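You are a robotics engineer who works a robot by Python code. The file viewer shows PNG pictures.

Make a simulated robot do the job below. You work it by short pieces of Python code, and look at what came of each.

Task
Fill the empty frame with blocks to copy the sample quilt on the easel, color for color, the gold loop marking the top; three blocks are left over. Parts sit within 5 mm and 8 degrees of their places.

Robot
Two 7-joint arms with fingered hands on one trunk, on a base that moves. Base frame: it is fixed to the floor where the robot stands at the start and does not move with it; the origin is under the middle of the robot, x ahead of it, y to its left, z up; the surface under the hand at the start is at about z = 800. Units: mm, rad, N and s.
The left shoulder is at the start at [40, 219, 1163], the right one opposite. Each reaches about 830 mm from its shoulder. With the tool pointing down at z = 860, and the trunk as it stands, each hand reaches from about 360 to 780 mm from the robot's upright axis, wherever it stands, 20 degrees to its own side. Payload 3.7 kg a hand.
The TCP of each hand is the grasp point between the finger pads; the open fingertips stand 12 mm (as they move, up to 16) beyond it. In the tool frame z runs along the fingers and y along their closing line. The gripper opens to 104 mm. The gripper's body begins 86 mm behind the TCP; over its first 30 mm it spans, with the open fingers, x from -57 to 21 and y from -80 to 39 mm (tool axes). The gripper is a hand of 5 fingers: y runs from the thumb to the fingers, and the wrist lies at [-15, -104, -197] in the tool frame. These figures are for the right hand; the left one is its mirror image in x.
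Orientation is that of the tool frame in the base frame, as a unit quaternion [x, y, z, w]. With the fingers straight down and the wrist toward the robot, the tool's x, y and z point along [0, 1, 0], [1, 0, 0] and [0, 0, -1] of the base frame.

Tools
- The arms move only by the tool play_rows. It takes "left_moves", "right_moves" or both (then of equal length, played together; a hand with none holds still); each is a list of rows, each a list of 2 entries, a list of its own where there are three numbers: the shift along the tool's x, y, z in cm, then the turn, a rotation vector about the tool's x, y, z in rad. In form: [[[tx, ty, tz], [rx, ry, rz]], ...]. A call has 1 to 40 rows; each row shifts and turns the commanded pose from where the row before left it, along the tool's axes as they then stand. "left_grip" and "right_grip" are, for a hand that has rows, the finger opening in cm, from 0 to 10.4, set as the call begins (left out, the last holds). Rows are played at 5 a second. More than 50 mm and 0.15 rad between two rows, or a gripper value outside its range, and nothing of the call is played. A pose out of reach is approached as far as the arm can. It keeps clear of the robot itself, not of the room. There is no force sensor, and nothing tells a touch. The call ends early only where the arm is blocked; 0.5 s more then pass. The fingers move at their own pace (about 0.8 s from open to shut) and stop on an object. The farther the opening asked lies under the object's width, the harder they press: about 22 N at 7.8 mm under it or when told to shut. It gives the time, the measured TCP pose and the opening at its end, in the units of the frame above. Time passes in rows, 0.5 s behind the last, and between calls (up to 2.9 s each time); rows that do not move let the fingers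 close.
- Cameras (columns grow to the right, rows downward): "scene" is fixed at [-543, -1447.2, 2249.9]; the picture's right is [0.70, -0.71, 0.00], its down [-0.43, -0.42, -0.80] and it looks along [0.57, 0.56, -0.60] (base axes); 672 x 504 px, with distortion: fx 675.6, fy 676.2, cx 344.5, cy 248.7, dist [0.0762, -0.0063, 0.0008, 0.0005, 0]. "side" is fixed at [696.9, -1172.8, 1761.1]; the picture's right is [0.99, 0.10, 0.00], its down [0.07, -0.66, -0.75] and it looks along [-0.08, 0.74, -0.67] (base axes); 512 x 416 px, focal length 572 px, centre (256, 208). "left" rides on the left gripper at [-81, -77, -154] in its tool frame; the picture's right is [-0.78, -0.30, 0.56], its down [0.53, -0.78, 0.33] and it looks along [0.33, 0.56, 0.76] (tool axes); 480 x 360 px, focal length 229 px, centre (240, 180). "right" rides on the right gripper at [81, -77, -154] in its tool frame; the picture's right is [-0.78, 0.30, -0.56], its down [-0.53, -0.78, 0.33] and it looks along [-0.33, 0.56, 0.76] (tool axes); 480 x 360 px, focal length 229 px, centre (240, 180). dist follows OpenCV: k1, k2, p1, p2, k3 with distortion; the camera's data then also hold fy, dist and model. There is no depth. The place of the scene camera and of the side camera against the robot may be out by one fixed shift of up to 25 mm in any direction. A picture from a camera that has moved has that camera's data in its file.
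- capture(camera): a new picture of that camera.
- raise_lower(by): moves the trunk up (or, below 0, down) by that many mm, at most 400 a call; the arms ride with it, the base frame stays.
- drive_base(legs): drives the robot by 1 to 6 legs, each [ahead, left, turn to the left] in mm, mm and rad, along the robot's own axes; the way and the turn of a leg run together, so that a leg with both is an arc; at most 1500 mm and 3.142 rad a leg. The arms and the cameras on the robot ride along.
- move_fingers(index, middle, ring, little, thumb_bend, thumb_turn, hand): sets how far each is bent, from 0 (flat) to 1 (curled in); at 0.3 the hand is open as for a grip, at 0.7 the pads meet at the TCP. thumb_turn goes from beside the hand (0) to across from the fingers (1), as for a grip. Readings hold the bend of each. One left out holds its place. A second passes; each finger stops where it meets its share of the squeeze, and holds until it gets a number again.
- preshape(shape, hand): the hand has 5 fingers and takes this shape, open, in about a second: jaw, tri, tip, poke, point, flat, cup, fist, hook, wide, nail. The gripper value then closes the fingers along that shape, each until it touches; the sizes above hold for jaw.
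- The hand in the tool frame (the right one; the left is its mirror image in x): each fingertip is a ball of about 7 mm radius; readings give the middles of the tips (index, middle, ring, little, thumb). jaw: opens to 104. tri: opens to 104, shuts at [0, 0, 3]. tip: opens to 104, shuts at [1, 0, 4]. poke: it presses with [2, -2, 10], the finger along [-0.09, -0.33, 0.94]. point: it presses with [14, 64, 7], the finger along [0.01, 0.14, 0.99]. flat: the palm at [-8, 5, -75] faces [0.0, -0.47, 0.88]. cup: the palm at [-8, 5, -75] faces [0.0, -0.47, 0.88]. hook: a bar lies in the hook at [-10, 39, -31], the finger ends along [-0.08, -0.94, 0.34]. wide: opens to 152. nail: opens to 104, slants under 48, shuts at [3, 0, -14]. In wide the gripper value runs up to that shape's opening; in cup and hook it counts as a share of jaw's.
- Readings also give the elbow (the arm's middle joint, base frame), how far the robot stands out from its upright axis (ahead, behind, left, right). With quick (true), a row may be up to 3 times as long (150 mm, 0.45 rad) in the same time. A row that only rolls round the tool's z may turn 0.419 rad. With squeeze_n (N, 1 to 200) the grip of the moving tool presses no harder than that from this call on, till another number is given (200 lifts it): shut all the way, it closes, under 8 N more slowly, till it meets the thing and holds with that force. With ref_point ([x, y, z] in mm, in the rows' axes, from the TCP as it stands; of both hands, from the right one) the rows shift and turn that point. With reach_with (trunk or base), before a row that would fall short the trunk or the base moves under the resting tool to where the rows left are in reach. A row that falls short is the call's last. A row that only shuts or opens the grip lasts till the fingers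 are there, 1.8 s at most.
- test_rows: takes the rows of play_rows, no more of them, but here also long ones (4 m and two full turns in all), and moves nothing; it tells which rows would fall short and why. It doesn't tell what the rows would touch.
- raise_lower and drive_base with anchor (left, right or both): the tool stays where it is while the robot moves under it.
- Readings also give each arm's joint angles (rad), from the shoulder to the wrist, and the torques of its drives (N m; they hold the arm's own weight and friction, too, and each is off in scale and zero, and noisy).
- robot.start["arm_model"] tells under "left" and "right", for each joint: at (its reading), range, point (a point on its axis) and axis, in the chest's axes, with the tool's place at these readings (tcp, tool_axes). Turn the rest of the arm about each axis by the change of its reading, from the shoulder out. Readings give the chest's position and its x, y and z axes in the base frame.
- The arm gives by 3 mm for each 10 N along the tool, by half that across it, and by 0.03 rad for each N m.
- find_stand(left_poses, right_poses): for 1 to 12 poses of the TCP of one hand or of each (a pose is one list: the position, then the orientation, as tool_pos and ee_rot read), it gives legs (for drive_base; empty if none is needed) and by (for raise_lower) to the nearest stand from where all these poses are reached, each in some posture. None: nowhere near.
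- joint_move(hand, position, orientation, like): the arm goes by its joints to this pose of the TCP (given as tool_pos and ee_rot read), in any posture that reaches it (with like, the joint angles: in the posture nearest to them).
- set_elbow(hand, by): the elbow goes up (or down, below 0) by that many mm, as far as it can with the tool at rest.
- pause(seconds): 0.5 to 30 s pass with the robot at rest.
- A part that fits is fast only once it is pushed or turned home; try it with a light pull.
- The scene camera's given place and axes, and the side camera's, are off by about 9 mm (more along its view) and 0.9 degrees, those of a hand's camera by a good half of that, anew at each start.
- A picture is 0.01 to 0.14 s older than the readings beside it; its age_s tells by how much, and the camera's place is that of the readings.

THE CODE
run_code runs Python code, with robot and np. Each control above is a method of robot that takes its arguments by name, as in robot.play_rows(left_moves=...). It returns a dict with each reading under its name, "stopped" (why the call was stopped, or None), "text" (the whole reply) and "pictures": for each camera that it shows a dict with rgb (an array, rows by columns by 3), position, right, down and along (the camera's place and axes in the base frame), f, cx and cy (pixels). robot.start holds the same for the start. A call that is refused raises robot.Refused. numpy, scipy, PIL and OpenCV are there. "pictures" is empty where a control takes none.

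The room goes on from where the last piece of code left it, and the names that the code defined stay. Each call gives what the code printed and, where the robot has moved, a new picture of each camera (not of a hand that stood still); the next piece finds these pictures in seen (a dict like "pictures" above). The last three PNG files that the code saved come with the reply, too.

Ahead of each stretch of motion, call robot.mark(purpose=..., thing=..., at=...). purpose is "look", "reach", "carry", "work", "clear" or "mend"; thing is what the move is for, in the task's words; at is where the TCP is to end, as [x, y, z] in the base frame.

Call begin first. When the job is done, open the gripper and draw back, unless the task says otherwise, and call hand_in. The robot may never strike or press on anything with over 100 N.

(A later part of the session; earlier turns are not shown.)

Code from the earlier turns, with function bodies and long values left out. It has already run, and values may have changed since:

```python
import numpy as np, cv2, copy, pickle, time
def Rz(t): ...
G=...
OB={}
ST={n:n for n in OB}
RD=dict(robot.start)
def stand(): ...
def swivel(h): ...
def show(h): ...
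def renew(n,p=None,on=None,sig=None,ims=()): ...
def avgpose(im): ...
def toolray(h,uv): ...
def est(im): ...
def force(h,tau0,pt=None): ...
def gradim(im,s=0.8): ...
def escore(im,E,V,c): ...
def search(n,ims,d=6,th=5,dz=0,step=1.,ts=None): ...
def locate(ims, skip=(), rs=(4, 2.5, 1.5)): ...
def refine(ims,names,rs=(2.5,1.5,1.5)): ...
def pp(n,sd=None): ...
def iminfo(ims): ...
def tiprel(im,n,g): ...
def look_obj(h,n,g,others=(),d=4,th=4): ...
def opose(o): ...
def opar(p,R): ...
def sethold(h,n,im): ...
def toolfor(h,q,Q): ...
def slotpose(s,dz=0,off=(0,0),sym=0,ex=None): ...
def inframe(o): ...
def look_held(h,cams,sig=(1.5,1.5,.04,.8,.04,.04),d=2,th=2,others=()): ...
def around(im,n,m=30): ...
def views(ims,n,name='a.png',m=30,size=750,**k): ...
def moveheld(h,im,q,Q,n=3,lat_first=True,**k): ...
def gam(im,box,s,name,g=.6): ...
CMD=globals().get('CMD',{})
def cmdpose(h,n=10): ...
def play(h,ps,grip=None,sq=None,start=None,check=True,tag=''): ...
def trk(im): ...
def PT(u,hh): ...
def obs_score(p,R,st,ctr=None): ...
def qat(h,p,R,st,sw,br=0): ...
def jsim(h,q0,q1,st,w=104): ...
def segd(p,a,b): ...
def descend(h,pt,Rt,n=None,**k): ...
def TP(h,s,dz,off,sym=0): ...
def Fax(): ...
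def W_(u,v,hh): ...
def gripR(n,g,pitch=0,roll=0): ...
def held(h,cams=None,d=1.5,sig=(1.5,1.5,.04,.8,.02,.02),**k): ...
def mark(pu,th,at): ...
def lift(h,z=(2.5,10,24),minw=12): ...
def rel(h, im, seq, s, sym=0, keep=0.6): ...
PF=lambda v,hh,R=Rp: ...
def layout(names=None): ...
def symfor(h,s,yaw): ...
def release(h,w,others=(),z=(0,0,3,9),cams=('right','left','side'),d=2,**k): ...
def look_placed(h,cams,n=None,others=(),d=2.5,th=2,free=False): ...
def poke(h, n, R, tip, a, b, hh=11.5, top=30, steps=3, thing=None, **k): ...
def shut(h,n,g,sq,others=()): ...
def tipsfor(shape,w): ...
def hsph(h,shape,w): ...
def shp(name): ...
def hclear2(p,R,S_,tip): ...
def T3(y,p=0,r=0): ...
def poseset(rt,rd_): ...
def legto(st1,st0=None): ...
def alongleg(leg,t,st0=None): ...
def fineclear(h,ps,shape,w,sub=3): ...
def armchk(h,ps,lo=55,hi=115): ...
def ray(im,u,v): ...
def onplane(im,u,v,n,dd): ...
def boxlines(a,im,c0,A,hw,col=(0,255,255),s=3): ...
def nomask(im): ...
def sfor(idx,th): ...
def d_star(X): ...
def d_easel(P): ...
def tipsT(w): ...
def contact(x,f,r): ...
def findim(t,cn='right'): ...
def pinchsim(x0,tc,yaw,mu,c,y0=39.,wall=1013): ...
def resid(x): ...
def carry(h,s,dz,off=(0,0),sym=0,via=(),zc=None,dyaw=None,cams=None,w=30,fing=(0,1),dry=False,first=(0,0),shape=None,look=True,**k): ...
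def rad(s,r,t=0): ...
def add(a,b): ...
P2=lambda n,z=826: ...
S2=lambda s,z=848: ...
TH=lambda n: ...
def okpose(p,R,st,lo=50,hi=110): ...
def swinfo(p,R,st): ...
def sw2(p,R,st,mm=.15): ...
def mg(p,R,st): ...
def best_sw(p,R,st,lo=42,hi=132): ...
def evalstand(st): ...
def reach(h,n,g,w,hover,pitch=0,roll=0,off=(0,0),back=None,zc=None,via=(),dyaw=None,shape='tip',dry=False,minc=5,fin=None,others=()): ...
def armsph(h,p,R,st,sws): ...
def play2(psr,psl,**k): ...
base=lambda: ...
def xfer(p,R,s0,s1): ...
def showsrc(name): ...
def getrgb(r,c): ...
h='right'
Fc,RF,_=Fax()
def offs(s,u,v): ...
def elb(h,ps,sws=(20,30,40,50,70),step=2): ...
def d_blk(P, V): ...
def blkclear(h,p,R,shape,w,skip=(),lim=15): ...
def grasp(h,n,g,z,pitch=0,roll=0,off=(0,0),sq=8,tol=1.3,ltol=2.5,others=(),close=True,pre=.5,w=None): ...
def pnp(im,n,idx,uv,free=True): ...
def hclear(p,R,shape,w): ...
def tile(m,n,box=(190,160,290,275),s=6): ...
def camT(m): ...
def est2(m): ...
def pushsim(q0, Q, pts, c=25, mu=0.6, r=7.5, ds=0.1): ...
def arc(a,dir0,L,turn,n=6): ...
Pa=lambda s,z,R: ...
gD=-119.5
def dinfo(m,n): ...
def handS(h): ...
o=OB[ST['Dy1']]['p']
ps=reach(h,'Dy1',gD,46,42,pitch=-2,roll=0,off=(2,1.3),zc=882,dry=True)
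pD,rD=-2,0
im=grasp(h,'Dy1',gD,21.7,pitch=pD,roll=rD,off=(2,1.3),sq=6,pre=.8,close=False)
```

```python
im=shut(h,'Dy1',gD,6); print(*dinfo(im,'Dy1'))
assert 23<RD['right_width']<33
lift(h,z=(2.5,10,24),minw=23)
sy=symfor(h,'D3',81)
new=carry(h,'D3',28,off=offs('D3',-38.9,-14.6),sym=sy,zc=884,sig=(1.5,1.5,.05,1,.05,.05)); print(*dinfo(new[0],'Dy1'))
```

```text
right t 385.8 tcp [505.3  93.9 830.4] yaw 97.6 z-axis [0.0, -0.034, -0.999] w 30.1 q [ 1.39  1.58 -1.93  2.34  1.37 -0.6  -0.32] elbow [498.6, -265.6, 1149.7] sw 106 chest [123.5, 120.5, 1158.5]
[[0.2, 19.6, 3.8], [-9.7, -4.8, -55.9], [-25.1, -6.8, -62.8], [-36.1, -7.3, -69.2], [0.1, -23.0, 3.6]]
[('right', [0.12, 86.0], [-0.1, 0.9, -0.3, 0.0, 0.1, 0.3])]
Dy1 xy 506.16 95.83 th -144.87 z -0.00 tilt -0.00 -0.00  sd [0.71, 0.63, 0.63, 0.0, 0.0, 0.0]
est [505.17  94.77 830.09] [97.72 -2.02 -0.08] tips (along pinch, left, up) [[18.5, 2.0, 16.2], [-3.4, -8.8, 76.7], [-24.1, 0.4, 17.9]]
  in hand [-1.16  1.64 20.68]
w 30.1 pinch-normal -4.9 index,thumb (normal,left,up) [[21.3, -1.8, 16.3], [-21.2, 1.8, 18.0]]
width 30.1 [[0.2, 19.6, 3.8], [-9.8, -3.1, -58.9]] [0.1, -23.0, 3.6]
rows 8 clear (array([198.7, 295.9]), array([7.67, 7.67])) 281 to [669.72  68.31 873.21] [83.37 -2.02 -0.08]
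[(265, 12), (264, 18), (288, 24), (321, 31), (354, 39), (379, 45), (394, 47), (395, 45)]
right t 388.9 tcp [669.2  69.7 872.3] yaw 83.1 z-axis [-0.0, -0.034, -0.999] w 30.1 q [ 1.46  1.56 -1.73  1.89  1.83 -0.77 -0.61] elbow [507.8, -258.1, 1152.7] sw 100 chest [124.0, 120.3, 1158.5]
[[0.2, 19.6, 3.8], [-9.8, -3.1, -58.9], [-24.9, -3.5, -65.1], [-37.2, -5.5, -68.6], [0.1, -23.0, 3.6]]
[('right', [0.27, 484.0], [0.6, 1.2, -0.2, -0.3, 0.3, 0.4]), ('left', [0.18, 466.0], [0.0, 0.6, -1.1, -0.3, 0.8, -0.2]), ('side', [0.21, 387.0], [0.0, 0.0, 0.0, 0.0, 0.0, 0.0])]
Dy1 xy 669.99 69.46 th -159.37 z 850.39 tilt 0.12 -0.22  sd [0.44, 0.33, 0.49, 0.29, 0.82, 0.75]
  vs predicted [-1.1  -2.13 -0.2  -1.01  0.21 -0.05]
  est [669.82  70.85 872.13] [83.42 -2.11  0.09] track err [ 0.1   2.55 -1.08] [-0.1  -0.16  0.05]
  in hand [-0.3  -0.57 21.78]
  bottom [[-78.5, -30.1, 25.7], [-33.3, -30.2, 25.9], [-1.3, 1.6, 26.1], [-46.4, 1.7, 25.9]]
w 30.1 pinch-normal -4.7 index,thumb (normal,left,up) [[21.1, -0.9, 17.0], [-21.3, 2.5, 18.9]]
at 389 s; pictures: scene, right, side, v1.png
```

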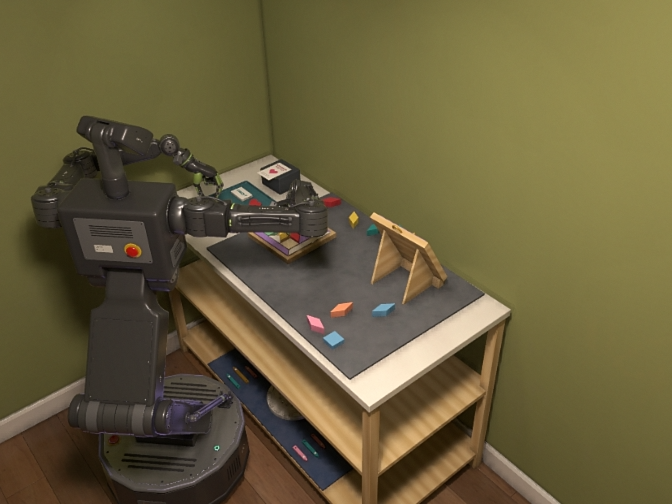

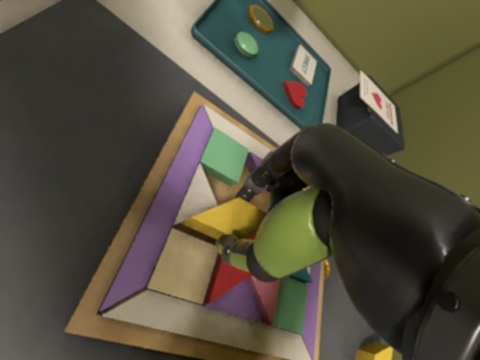

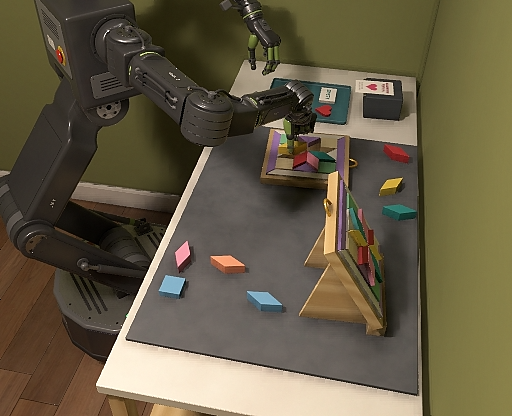

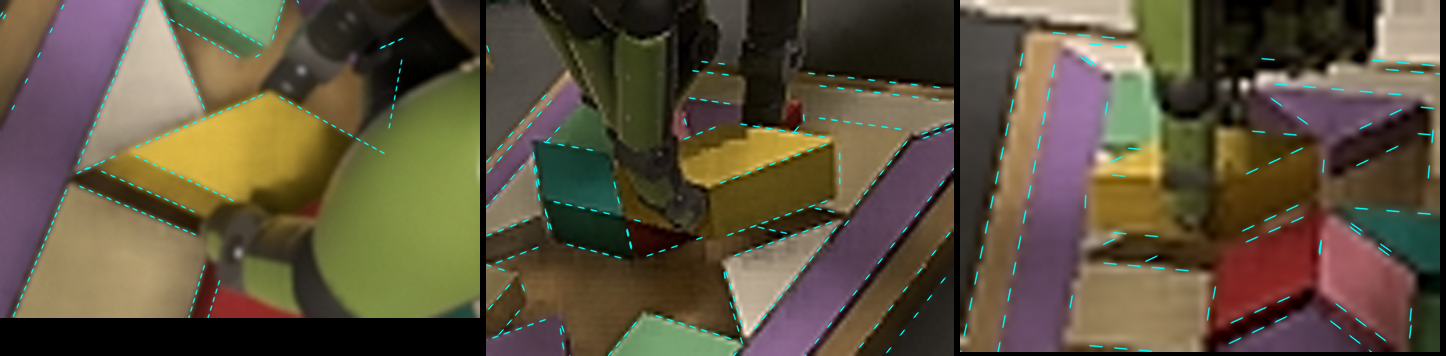

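```python
ps=rel(h,new[0],[(23.5,offs('D3',-39.3,-15)),(19,offs('D3',-39.3,-15.2)),(17.3,offs('D3',-39.3,-15.3))],'D3',sy,keep=.8)
tau=np.array(RD[h+'_joint torques']); play(h,ps); show(h); print(force(h,tau)[0])
new=held(h,d=1.2,sig=(1.5,1.5,.04,1,.03,.03),others=('Dr1',)); layout(['Dr1'])
for dz in (6,5,4):
    p,R=TP(h,'D3',dz,offs('D3',-40.5,-16.4),sy); print(dz,blkclear(h,p,R,handS(h),30,skip=('Dy1',),lim=6),blkclear(h,p,R,'tip',42,skip=('Dy1',),lim=6))
```

```text
right t 390.0 tcp [670.3  68.8 862.8] yaw 83.5 z-axis [-0.012, -0.035, -0.999] w 30.1 q [ 1.44  1.54 -1.74  1.87  1.85 -0.76 -0.65] elbow [508.2, -257.7, 1150.0] sw 100 chest [124.2, 120.5, 1158.5]
[ 0.77  0.53 -1.68]
[('right', [0.23, 488.0], [0.8, 1.7, -0.8, -0.6, 0.6, 1.8]), ('left', [0.17, 437.0], [-0.1, 0.6, -1.1, -0.0, 0.6, -0.1]), ('side', [0.21, 377.0], [0.0, 0.0, 0.0, 0.0, 0.0, 0.0])]
Dy1 xy 670.23 68.99 th -159.20 z 840.64 tilt -0.08 0.76  sd [0.44, 0.31, 0.5, 0.32, 0.76, 0.74]
  vs predicted [-0.85 -0.15 -0.09  0.42 -0.24  0.45]
Dr1 xy 692.85 43.52 th -115.93 z 0.00 tilt -0.00 -0.00  sd [0.44, 0.41, 0.9, 0.0, 0.0, 0.0]
  est [671.12  70.52 861.95] [83.68 -2.12 -0.44] track err [ 0.78  2.73 -2.43] [0.06 0.15 0.16]
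  in hand [ 0.55 -0.82 21.36]
  bottom [[-78.2, -30.7, 16.7], [-33.0, -30.7, 16.1], [-1.0, 1.3, 15.6], [-46.2, 1.3, 16.2]]
Dr1 [[-33.3, -77.6], [-0.5, -46.6], [0.9, -1.4], [-32.0, -32.4]]
6 {'Sc1': 1.4, 'Tw2': 4.8, 'Dr1': 1.8} {'Sc1': 2.4, 'Dr1': 2.1}
5 {'Sc1': 0.4, 'Tw2': 4.3, 'Dr1': 1.7} {'Sc1': 1.4, 'Dr1': 2.0}
4 {'Sc1': -0.6, 'Tw2': 3.8, 'Dr1': 1.7} {'Sc1': 0.4, 'Dr1': 1.9}
at 390 s; pictures: scene, right, side, v1.png
```

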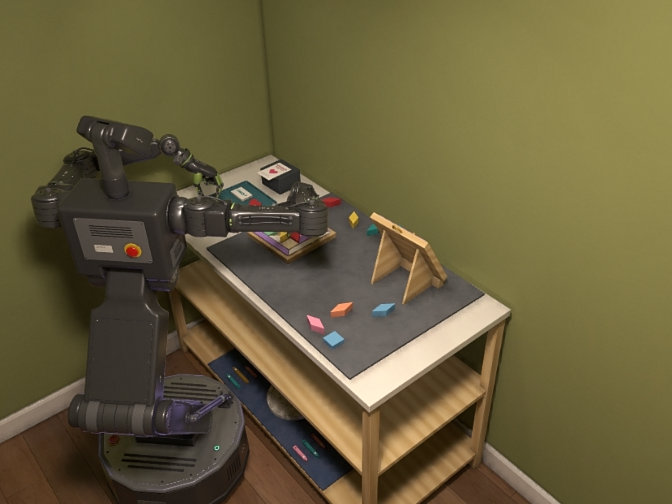

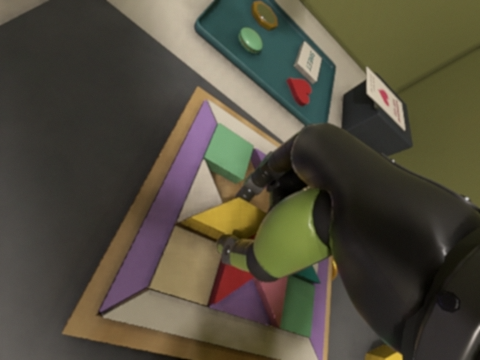

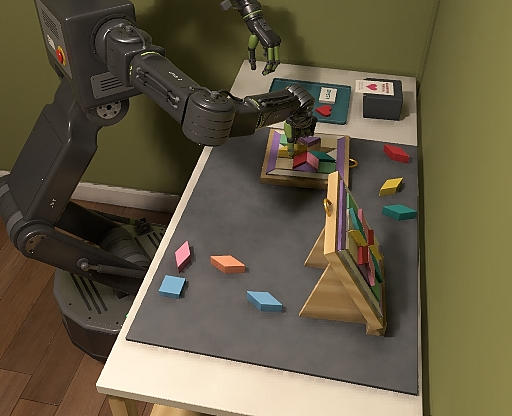

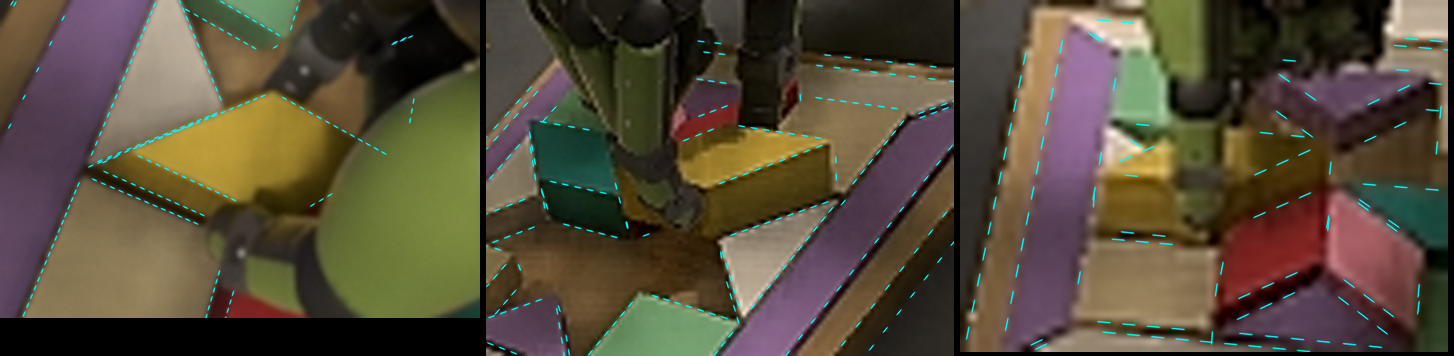

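```python
ps=rel(h,new[0],[(12,offs('D3',-39.6,-15.4)),(7.5,offs('D3',-39.9,-16)),(5.6,offs('D3',-40.3,-16.5)),(5.4,offs('D3',-40.4,-16.6))],'D3',sy,keep=.9)
tau=np.array(RD[h+'_joint torques']); play(h,ps); show(h); print(force(h,tau)[0])
new=held(h,d=1.2,sig=(1.5,1.5,.04,1,.03,.03))
```

```text
right t 391.3 tcp [669.8  66.8 851.7] yaw 83.7 z-axis [-0.002, -0.036, -0.999] w 30.1 q [ 1.41  1.54 -1.76  1.87  1.84 -0.72 -0.66] elbow [509.3, -258.2, 1151.0] sw 102 chest [124.1, 120.3, 1158.5]
[-0.7  -0.98  2.03]
[('right', [0.21, 443.0], [0.5, 0.3, -0.2, -1.0, -0.0, 2.0]), ('left', [0.17, 438.0], [-0.1, 0.6, -1.1, -0.2, 0.5, -0.2]), ('side', [0.21, 365.0], [0.0, 0.0, 0.0, 0.0, 0.0, 0.0])]
Dy1 xy 670.08 66.92 th -159.12 z 830.48 tilt -0.07 0.07  sd [0.47, 0.43, 0.52, 0.32, 1.05, 0.76]
  vs predicted [ 0.45  1.32  0.06  0.33 -0.04 -0.09]
  est [670.28  67.13 851.49] [83.7  -2.03  0.16] track err [ 1.    0.97 -1.91] [0.01 0.31 0.21]
  in hand [ 0.24  0.51 21.  ]
  bottom [[-78.2, -32.8, 6.1], [-33.1, -32.7, 6.0], [-1.2, -0.7, 5.9], [-46.3, -0.8, 6.0]]
at 391 s; pictures: scene, right, side, v1.png
```

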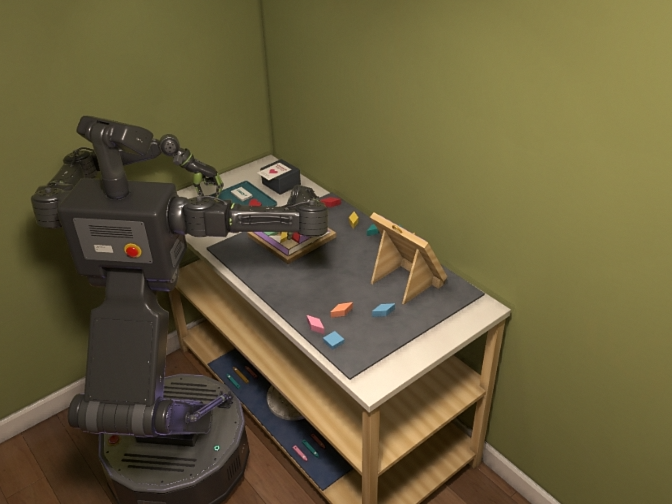

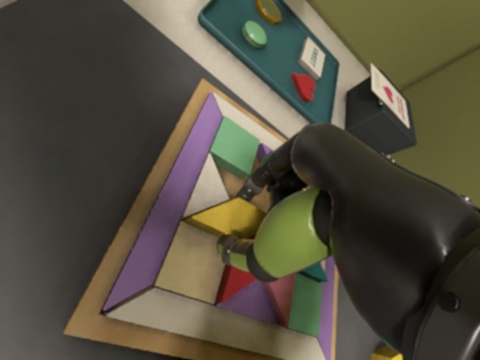

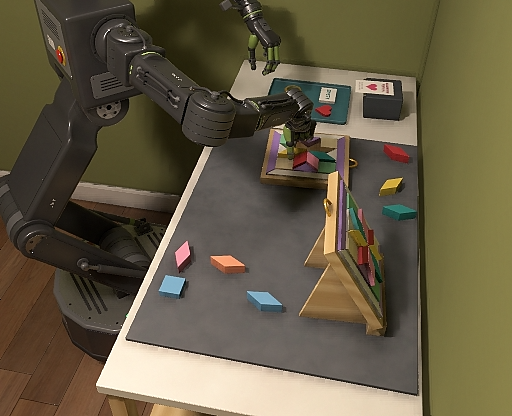

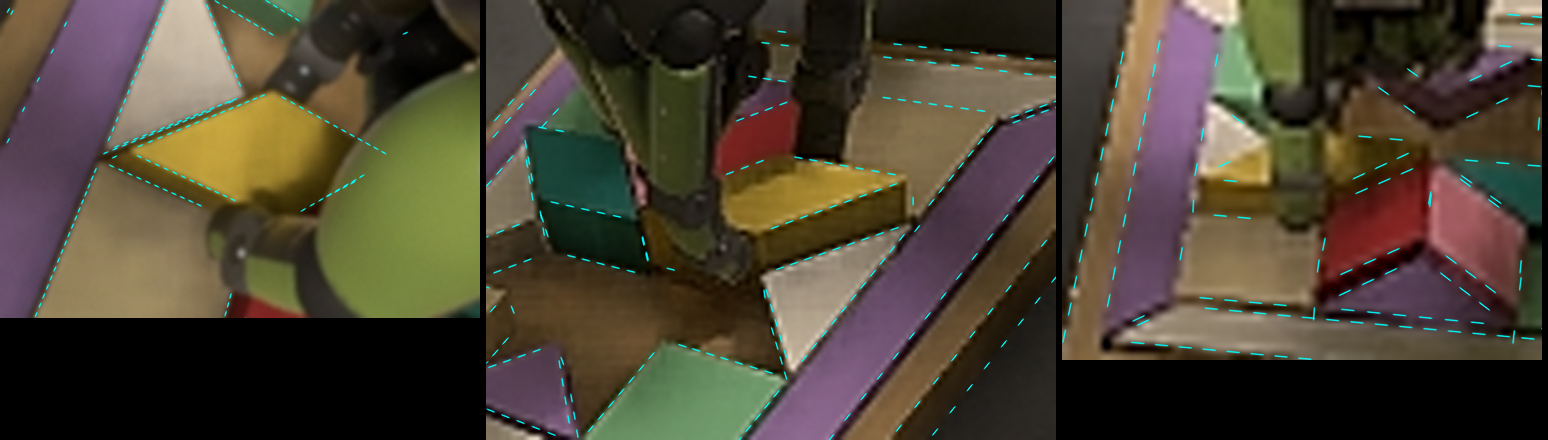

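```python
new=release(h,43,others=('Dr1',),z=(0,0,4,13))
o=OB[ST['Dt2']]['p']
for pit in (-2,-6):
  for rol in (10,15,20,25):
    R_=gripR('Dt2',gD,pit,rol); c_=np.r_[o[:2],G['zt']+21.7]; Rp=T3(36.3,pit,rol); pp_=W_(-40,17,27)
    print(pit,rol,hclear(c_,R_,'tip',46),np.round(best_sw(c_,R_,stand()),2),np.round(best_sw(pp_,Rp,stand()),2))
```

```text
right t 393.2 tcp [670.   65.5 864.1] yaw 83.7 z-axis [-0.002, -0.036, -0.999] w 43.4 q [ 1.43  1.56 -1.73  1.88  1.84 -0.75 -0.64] elbow [503.0, -258.9, 1152.5] sw 102 chest [124.0, 120.4, 1158.5]
[('right', [0.22, 454.0], [0.1, -0.0, 1.0, -0.5, 0.2, 0.4]), ('left', [0.18, 453.0], [-0.1, 0.6, -1.1, -0.1, 0.7, -0.2]), ('side', [0.22, 373.0], [0.0, 0.0, 0.0, 0.0, 0.0, 0.0])]
Dy1 xy 670.01 66.57 th -160.50 z -0.00 tilt 0.00 -0.00  sd [0.29, 0.19, 0.41, 0.0, 0.0, 0.0]
Dy1 [[-78.7, -32.2], [-33.5, -33.3], [-0.8, -2.0], [-46.0, -1.0]]
Dr1 [[-33.3, -77.4], [-0.6, -46.3], [0.6, -1.1], [-32.2, -32.3]]
  est [670.1   65.46 865.1 ] [83.73 -2.03  0.21] track err [ 0.82 -0.71 -1.31] [0.   0.26 0.24]
-2 10 68.6 [700  -1   0   0] [323.56   0.9   42.   132.  ]
-2 15 67.5 [601.4   1.1  42.  126. ] [319.34   0.8   42.   132.  ]
-2 20 68.4 [586.84   1.21  42.   126.  ] [316.64   0.7   42.   132.  ]
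-2 25 71.6 [573.17   1.29  42.   132.  ] [315.52   0.64  42.   114.  ]
-6 10 84.0 [700  -1   0   0] [333.99   0.86  42.   132.  ]
-6 15 82.9 [603.88   1.08  42.   132.  ] [329.82   0.77  42.   132.  ]
-6 20 83.8 [588.96   1.21  42.   132.  ] [327.16   0.67  42.   132.  ]
-6 25 86.7 [574.94   1.3   42.   132.  ] [326.09   0.63  42.   114.  ]
at 393 s; pictures: scene, right, side, v1.png
```

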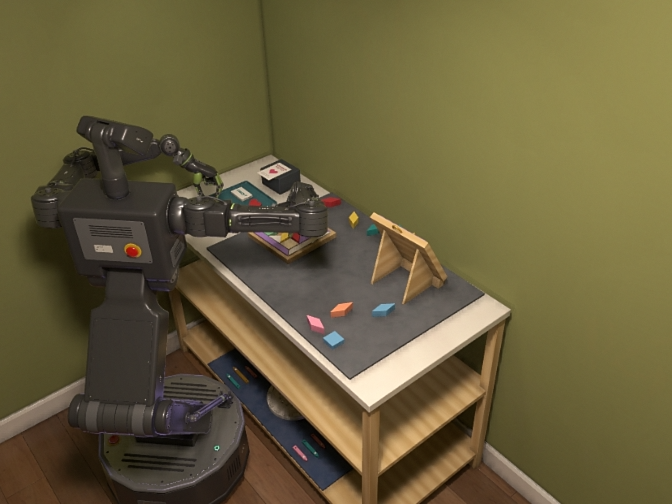

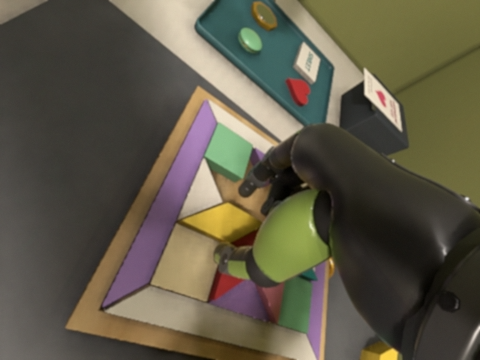

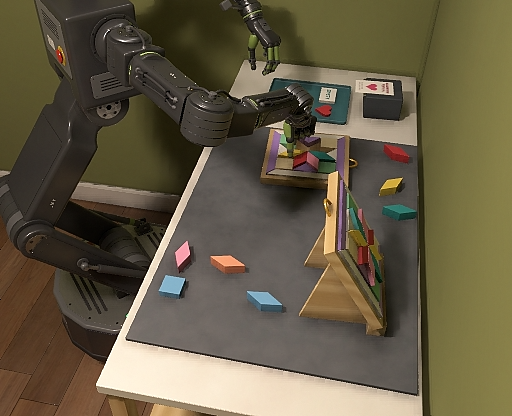

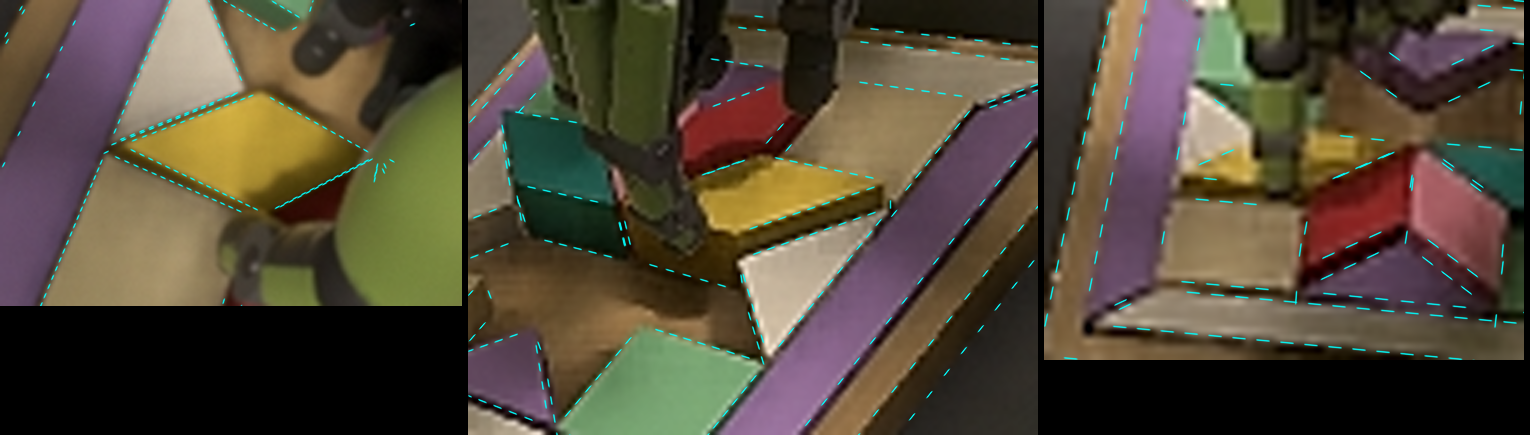

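```python
pD,rD=-3,22
ps=reach(h,'Dt2',gD,46,42,pitch=pD,roll=rD,off=(2,1.3),zc=888,via=[(860,-25)],dry=True); elb(h,ps+[(ps[-1][0]-[0,0,21],ps[-1][1])],sws=(20,40,70,100,120,140),step=2)
print([blkclear(h,p,R,'tip',46,lim=10) for p,R in ps+[(ps[-1][0]-[0,0,21],ps[-1][1])]])
```

```text
rows 12 clear (array([74.2, 24.7]), array([12.67, 10.67]))
[(393, 44), (400, 53), (423, 62), (447, 71), (469, 80), (490, 89), (510, 90), (530, 78), (552, 67), (571, 58), (575, 55), (576, 55), (582, 55)]
every row is in reach
right fingertips at the last pose, as now bent (base frame): [[962.0, -88.0, 850.0], [936.0, -105.0, 902.0], [944.0, -114.0, 915.0], [949.0, -119.0, 926.0], [927.0, -134.0, 853.0]]
[669.  66. 873.] yaw 83 [ -0.  40. 136. 166. 166. 150.] [ 458. -180.  938.] [ 0.11  0.37  0.8   0.99  0.67 -0.07]
[713.  45. 888.] yaw 81 [ 19.  57. 143. 148. 161. 150.] [ 478. -181.  955.] [ 0.13  0.38  0.79  0.42  0.56 -0.1 ]
[788.  10. 888.] yaw 73 [ 42.  76. 113. 120. 131. 140.] [ 498. -178.  974.] [ 0.27  0.49  0.85  0.74  0.51 -0.08]
[860. -31. 888.] yaw 64 [ 67.  96.  90.  99. 108. 116.] [ 518. -172.  994.] [ 0.47  0.64  0.95  0.88  0.25 -0.01]
[922. -86. 888.] yaw 56 [84. 75. 67. 73. 80. 88.] [ 539. -164. 1020.] [0.67 0.8  1.04 0.96 0.11 0.03]
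[ 945. -109.  856.] yaw 53 [73. 65. 56. 57. 62. 69.] [ 548. -153. 1025.] [ 0.83  0.94  1.14  0.97  0.41 -0.12]
[ 945. -109.  830.] yaw 53 [72. 67. 57. 56. 60. 65.] [ 547. -148. 1018.] [ 0.89  0.99  1.18  0.94  0.51 -0.04]
[{}, {}, {}, {}, {}, {}, {}, {}, {}, {}, {}, {}, {'Dt2': 4.3}]
at 393 s; pictures: scene, side
```

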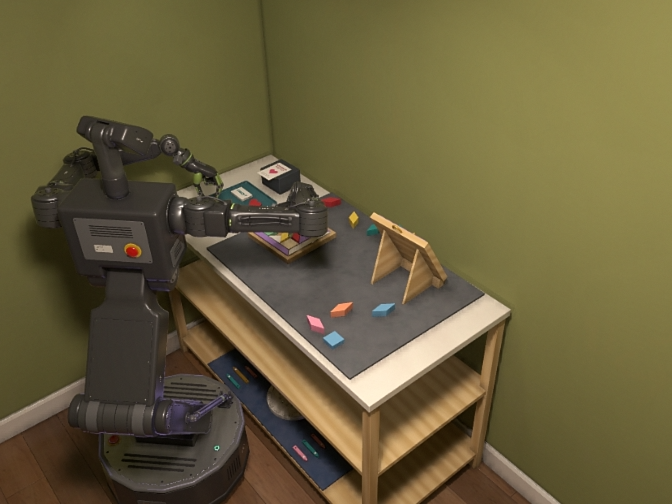

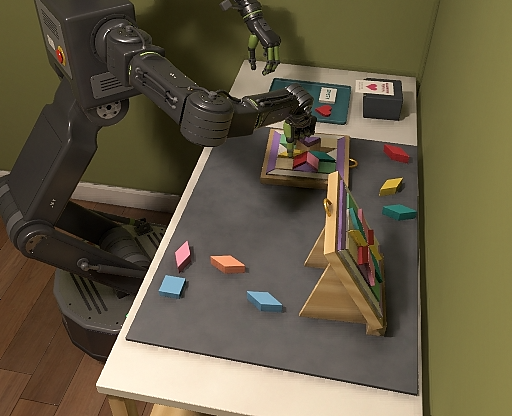

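```python
im=reach(h,'Dt2',gD,46,42,pitch=pD,roll=rD,off=(2,1.3),zc=888)
im=grasp(h,'Dt2',gD,21.5,pitch=pD,roll=rD,off=(2,2.3),sq=6,pre=.8,close=False); print(*dinfo(im,'Dt2')); views([im],'Dt2','v1.png',m=50,size=800)
```

```text
rows 12 clear (array([74.2, 24.7]), array([12.67, 10.67]))
[(393, 44), (399, 53), (420, 60), (442, 69), (462, 77), (481, 85), (501, 81), (524, 72), (550, 63), (571, 57), (575, 55), (576, 55), (582, 55)]
right t 396.6 tcp [ 948.4 -107.6  852. ] yaw 53.6 z-axis [0.271, -0.255, -0.928] w 45.6 q [ 1.27  1.26 -1.59  0.82  1.99 -0.62 -1.03] elbow [560.7, -185.4, 1129.5] sw 106 chest [125.0, 119.8, 1160.2]
[[0.9, 29.9, 4.4], [-8.9, -2.5, -47.3], [-25.6, -7.1, -56.1], [-35.8, -7.5, -62.2], [0.5, -31.3, 3.3]]
[('right', [0.34, 128.0], [0.6, -0.8, 0.0, 0.0, -0.0, -0.2])]
Dt2 xy 944.98 -112.77 th 174.22 z -0.00 tilt 0.00 -0.00  sd [0.58, 0.53, 0.48, 0.0, 0.0, 0.0]
est [ 948.99 -108.38  852.01] [54.84 -2.99 21.76] tips (along pinch, left, up) [[35.5, -2.0, 36.8], [5.9, 8.6, 89.9], [-25.5, -1.0, 40.9]]
  moved [ 0.05 -1.16  0.14]
  est [ 948.99 -108.38  852.01] [54.84 -2.99 21.76] track err [3.97 0.85 0.64] [0.14 0.19 0.27]
[('right', [0.53, 107.0], [0.3, -0.6, 0.2, 0.1, -0.1, -0.4])]
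Dt2 xy 944.43 -113.57 th 174.16 z -0.00 tilt 0.00 -0.00  sd [0.67, 0.58, 0.54, 0.0, 0.0, 0.0]
est [ 941.72 -111.    830.17] [54.75 -2.88 21.78] tips (along pinch, left, up) [[30.2, 2.4, 15.0], [0.4, 13.0, 68.1], [-30.9, 3.5, 19.0]]
  est [ 941.72 -111.    830.17] [54.75 -2.88 21.78] track err [ 0.64 -0.5  -0.18] [0.22 0.12 0.07]
  force [-0.37  0.46  0.26]
w 45.6 pinch-normal -8.0 index,thumb (normal,left,up) [[30.4, -2.8, 15.3], [-30.1, 5.7, 19.3]]
at 398 s; pictures: scene, right, side, v1.png
```

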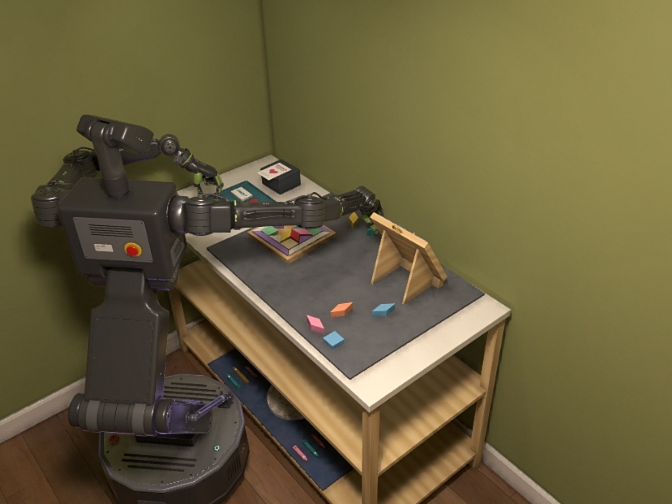

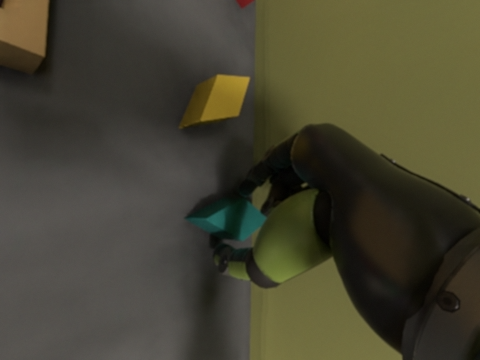

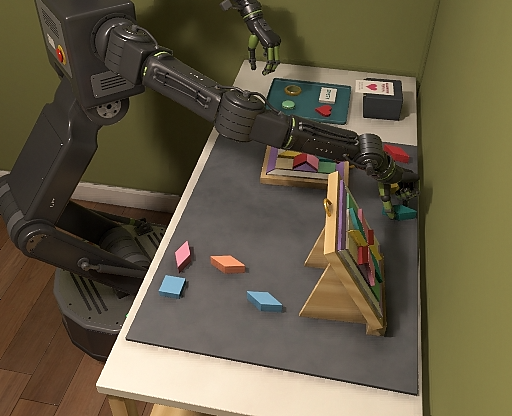

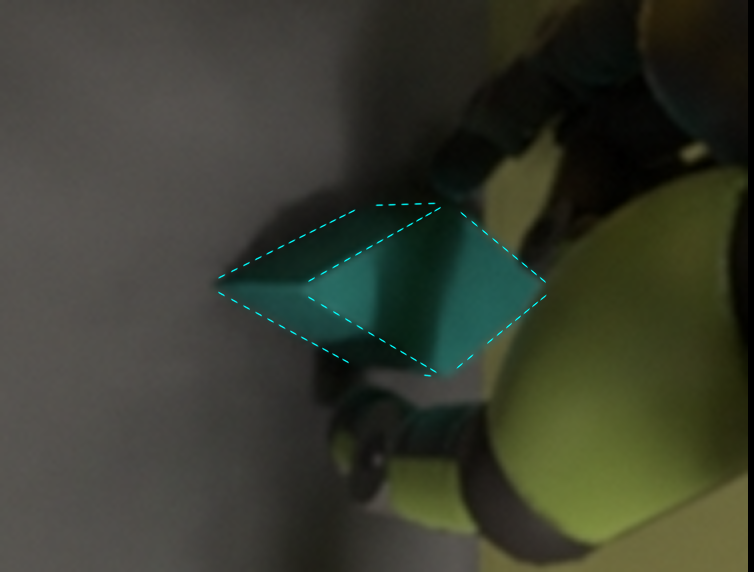

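```python
im=shut(h,'Dt2',gD,6); print(*dinfo(im,'Dt2'))
assert 23<RD['right_width']<33
lift(h,z=(2.5,10,24),minw=23)
sy=symfor(h,'D4',36)
new=carry(h,'D4',29,off=offs('D4',-37.5,16.5),sym=sy,zc=886,first=(-10,5),sig=(1.5,1.5,.05,1,.05,.05)); print(*dinfo(new[0],'Dt2'))
```

```text
right t 399.4 tcp [ 941.1 -110.2  829.9] yaw 53.9 z-axis [0.272, -0.256, -0.927] w 29.4 q [ 1.21  1.26 -1.58  0.82  2.03 -0.57 -1.06] elbow [558.0, -191.0, 1121.5] sw 108 chest [125.0, 119.8, 1160.2]
[[0.6, 19.8, 4.3], [-8.0, -3.0, -53.0], [-25.4, -6.7, -60.8], [-35.2, -7.4, -65.8], [-0.5, -23.3, 3.2]]
[('right', [0.48, 98.0], [0.4, -0.4, 0.2, 0.1, -0.1, -0.4])]
Dt2 xy 944.27 -113.52 th 173.03 z -0.00 tilt 0.00 -0.00  sd [0.69, 0.59, 0.78, 0.0, 0.0, 0.0]
est [ 941.53 -110.63  830.08] [54.77 -2.91 21.8 ] tips (along pinch, left, up) [[20.3, 2.9, 15.6], [0.1, 16.2, 73.0], [-22.7, 2.2, 19.0]]
  in hand [ 4.07  0.27 20.7 ]
w 29.4 pinch-normal -6.8 index,thumb (normal,left,up) [[20.7, -1.1, 15.9], [-22.1, 3.4, 19.3]]
width 28.8 [[0.6, 19.8, 4.3], [-8.0, -2.4, -59.2]] [-0.5, -23.3, 3.2]
rows 12 clear (array([77.9, 31.4]), array([0., 0.])) 25 to [671.52 103.7  874.2 ] [37.52 -2.91 21.8 ]
[(568, 53), (557, 57), (528, 72), (489, 84), (451, 67), (416, 54), (383, 43), (354, 35), (329, 30), (314, 26), (310, 22), (311, 21)]
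right t 403.9 tcp [672.4 102.9 874.5] yaw 36.6 z-axis [0.187, -0.325, -0.927] w 28.8 q [ 1.43  1.27 -1.76  2.22  0.62 -1.35  1.04] elbow [558.5, -189.2, 1141.4] sw 98 chest [124.6, 119.0, 1158.1]
[[0.6, 19.8, 4.3], [-8.0, -2.4, -59.2], [-25.5, -5.0, -66.4], [-37.4, -5.0, -71.2], [-0.5, -23.3, 3.2]]
[('right', [0.35, 514.0], [1.4, 1.0, -1.1, 0.9, 1.1, 0.5]), ('left', [0.19, 379.0], [-0.1, 0.5, -1.2, -0.2, 0.8, -0.1]), ('side', [0.21, 373.0], [0.0, 0.0, 0.0, 0.0, 0.0, 0.0])]
Dt2 xy 673.62 100.69 th 156.04 z 852.50 tilt 1.10 -0.06  sd [0.7, 0.44, 0.6, 0.47, 0.93, 1.11]
  vs predicted [-1.95  0.31  0.17 -0.2   1.08 -0.13]
  est [673.82 103.94 873.43] [37.63 -2.95 21.74] track err [ 2.3   0.24 -0.78] [0.02 0.07 0.1 ]
  in hand [ 5.48 -1.1  20.43]
  bottom [[-75.8, 32.9, 28.3], [-43.7, 1.1, 27.7], [1.5, 1.3, 27.7], [-30.6, 33.1, 28.3]]
w 28.8 pinch-normal -7.0 index,thumb (normal,left,up) [[20.7, 0.1, 16.1], [-21.9, 4.8, 20.1]]
at 404 s; pictures: scene, right, side, v1.png
```

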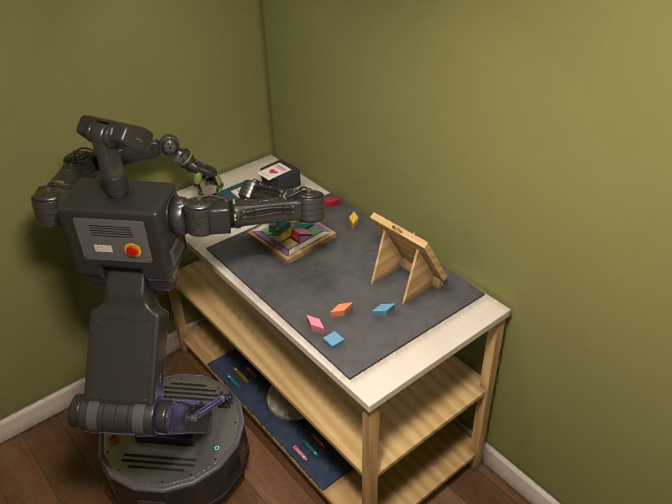

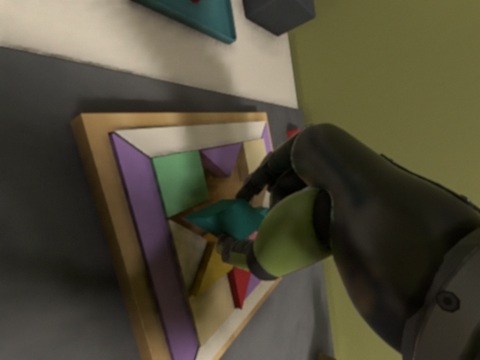

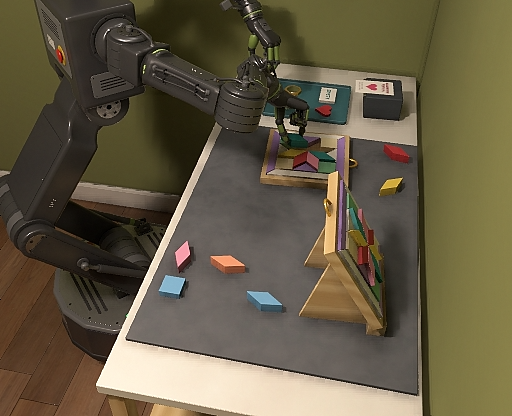

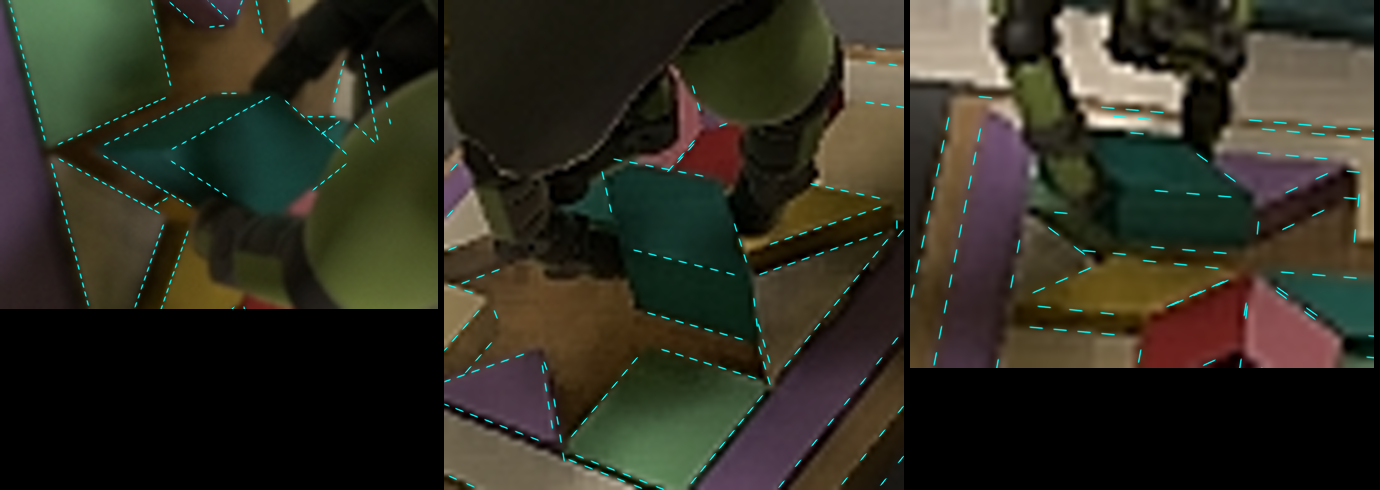

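```python
ps=rel(h,new[0],[(24,offs('D4',-37.6,16.6)),(19.5,offs('D4',-37.9,16.5)),(17.8,offs('D4',-38,16.4))],'D4',sy,keep=.9)
tau=np.array(RD[h+'_joint torques']); play(h,ps); show(h); print(force(h,tau)[0])
new=held(h,d=1.2,sig=(1.5,1.5,.04,1,.03,.03),others=('Dy1',)); layout(['Dy1'])
for dz in (6,5,4):
    p,R=TP(h,'D4',dz,offs('D4',-39.8,16.4),sy); print(dz,blkclear(h,p,R,handS(h),30,skip=('Dt2',),lim=6),blkclear(h,p,R,'tip',42,skip=('Dt2',),lim=6))
```

```text
right t 405.0 tcp [669.7 104.4 866.2] yaw 36.2 z-axis [0.183, -0.341, -0.922] w 28.8 q [ 1.41  1.25 -1.77  2.2   0.61 -1.36  1.06] elbow [564.1, -183.9, 1138.7] sw 98 chest [124.6, 119.0, 1158.1]
[ 0.26  0.19 -0.53]
[('right', [0.36, 486.0], [-0.1, -0.2, -0.1, 0.2, 1.0, -0.7]), ('left', [0.23, 363.0], [-0.1, 0.5, -1.2, -0.1, 0.5, 0.0]), ('side', [0.2, 374.0], [0.0, 0.0, 0.0, 0.0, 0.0, 0.0])]
Dt2 xy 671.23 101.90 th 155.22 z 844.40 tilt 0.23 1.77  sd [0.71, 0.51, 0.7, 0.48, 0.91, 1.05]
  vs predicted [ 1.88  1.31 -0.49 -0.84  0.13  1.64]
Dy1 xy 670.43 67.01 th -160.86 z -0.00 tilt 0.00 -0.00  sd [0.54, 0.51, 1.19, 0.0, 0.0, 0.0]
  est [669.63 104.2  866.14] [37.62 -3.79 22.41] track err [-1.32  0.73  2.29] [0.12 0.2  0.04]
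  in hand [ 5.7   1.26 21.13]
  bottom [[-78.0, 34.6, 21.2], [-46.4, 2.3, 20.1], [-1.2, 1.9, 18.7], [-32.8, 34.1, 19.8]]
Dy1 [[-78.3, -31.5], [-33.2, -32.8], [-0.3, -1.8], [-45.5, -0.5]]
6 {'Sg2': 4.3, 'Dy1': 4.2, 'Tw2': 2.1} {'Dy1': 5.3, 'Tw2': 2.5}
5 {'Sg2': 3.7, 'Dy1': 4.0, 'Tw2': 1.1} {'Dy1': 5.2, 'Tw2': 1.5}
4 {'Sg2': 3.2, 'Dy1': 4.0, 'Tw2': 0.1} {'Dy1': 5.1, 'Tw2': 0.5}
at 405 s; pictures: scene, right, side, v1.png
```

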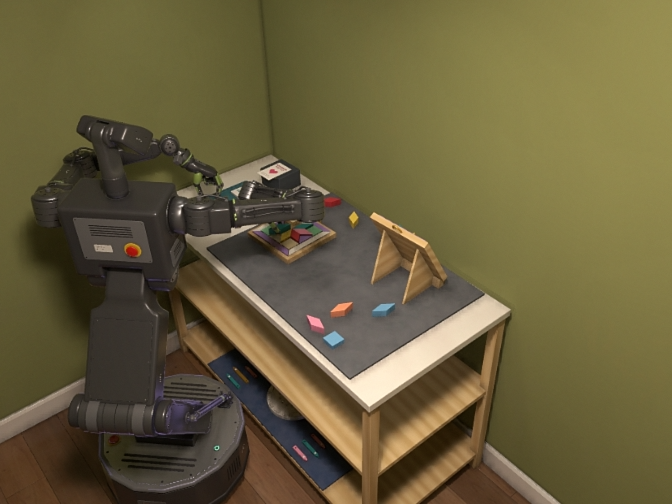

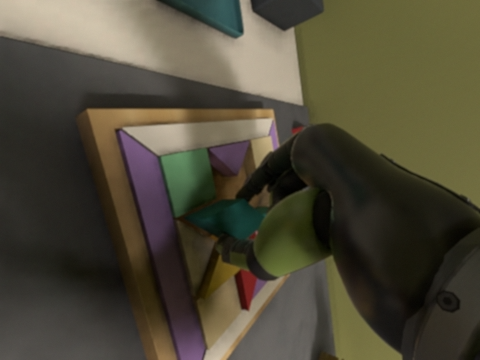

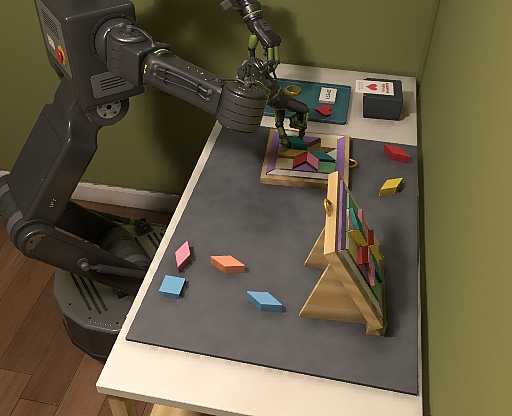

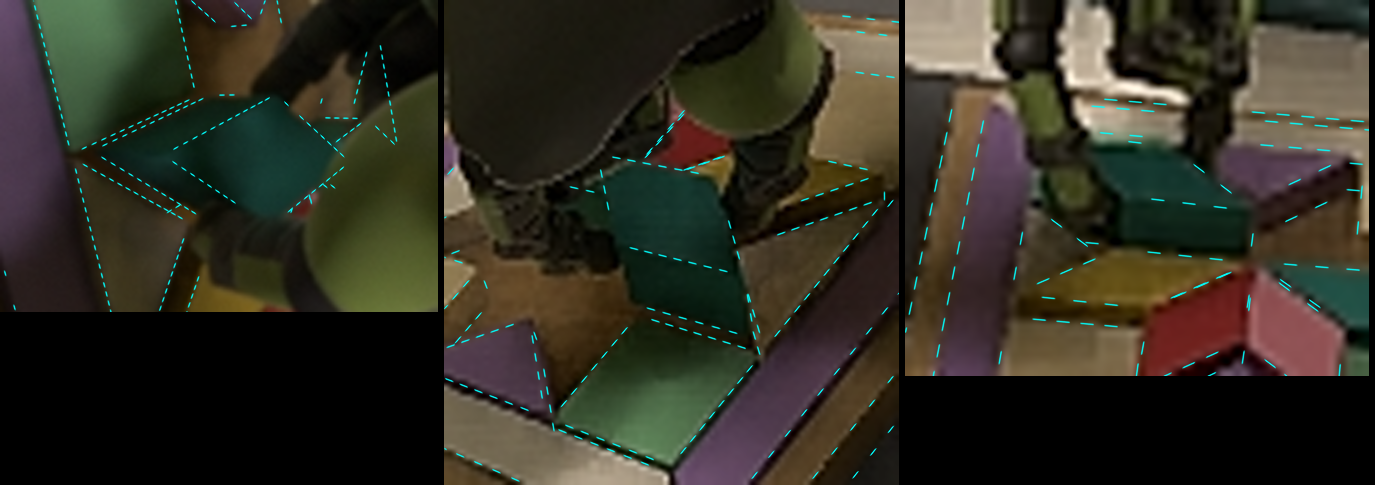

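```python
p0,R0=CMD[h]; q=p0+RF@[1.2,-2.0,-1.8]; R_=Rz(np.radians(.5))@R0
play(h,[(p0+(q-p0)*.7,R_),(q,R_)]); show(h)
new=held(h,d=1.2,sig=(1.5,1.5,.04,1,.02,.02))
```

```text
right t 405.9 tcp [672.7 101.3 863.3] yaw 36.6 z-axis [0.182, -0.339, -0.923] w 28.8 q [ 1.48  1.26 -1.84  2.21  0.62 -1.33  1.06] elbow [564.5, -189.4, 1140.3] sw 100 chest [124.0, 120.4, 1157.2]
[('right', [0.32, 508.0], [1.0, 1.7, -0.4, 1.2, 0.3, -0.4]), ('left', [0.23, 354.0], [-0.1, 0.5, -1.3, 0.2, 0.7, 0.0]), ('side', [0.21, 368.0], [0.0, 0.0, 0.0, 0.0, 0.0, 0.0])]
Dt2 xy 673.47 99.66 th 156.33 z 841.09 tilt 0.25 1.83  sd [0.64, 0.45, 0.63, 0.49, 0.79, 0.87]
  vs predicted [-1.83 -1.05  0.62 -0.08  0.08 -0.08]
  est [673.73 103.02 862.93] [38.18 -3.94 22.36] track err [1.64 1.58 0.88] [0.07 0.35 0.04]
  in hand [ 6.01 -0.82 21.24]
  bottom [[-76.0, 31.6, 17.9], [-43.8, 0.0, 16.8], [1.4, 0.4, 15.3], [-30.8, 32.1, 16.5]]
at 406 s; pictures: scene, side, v1.png
```

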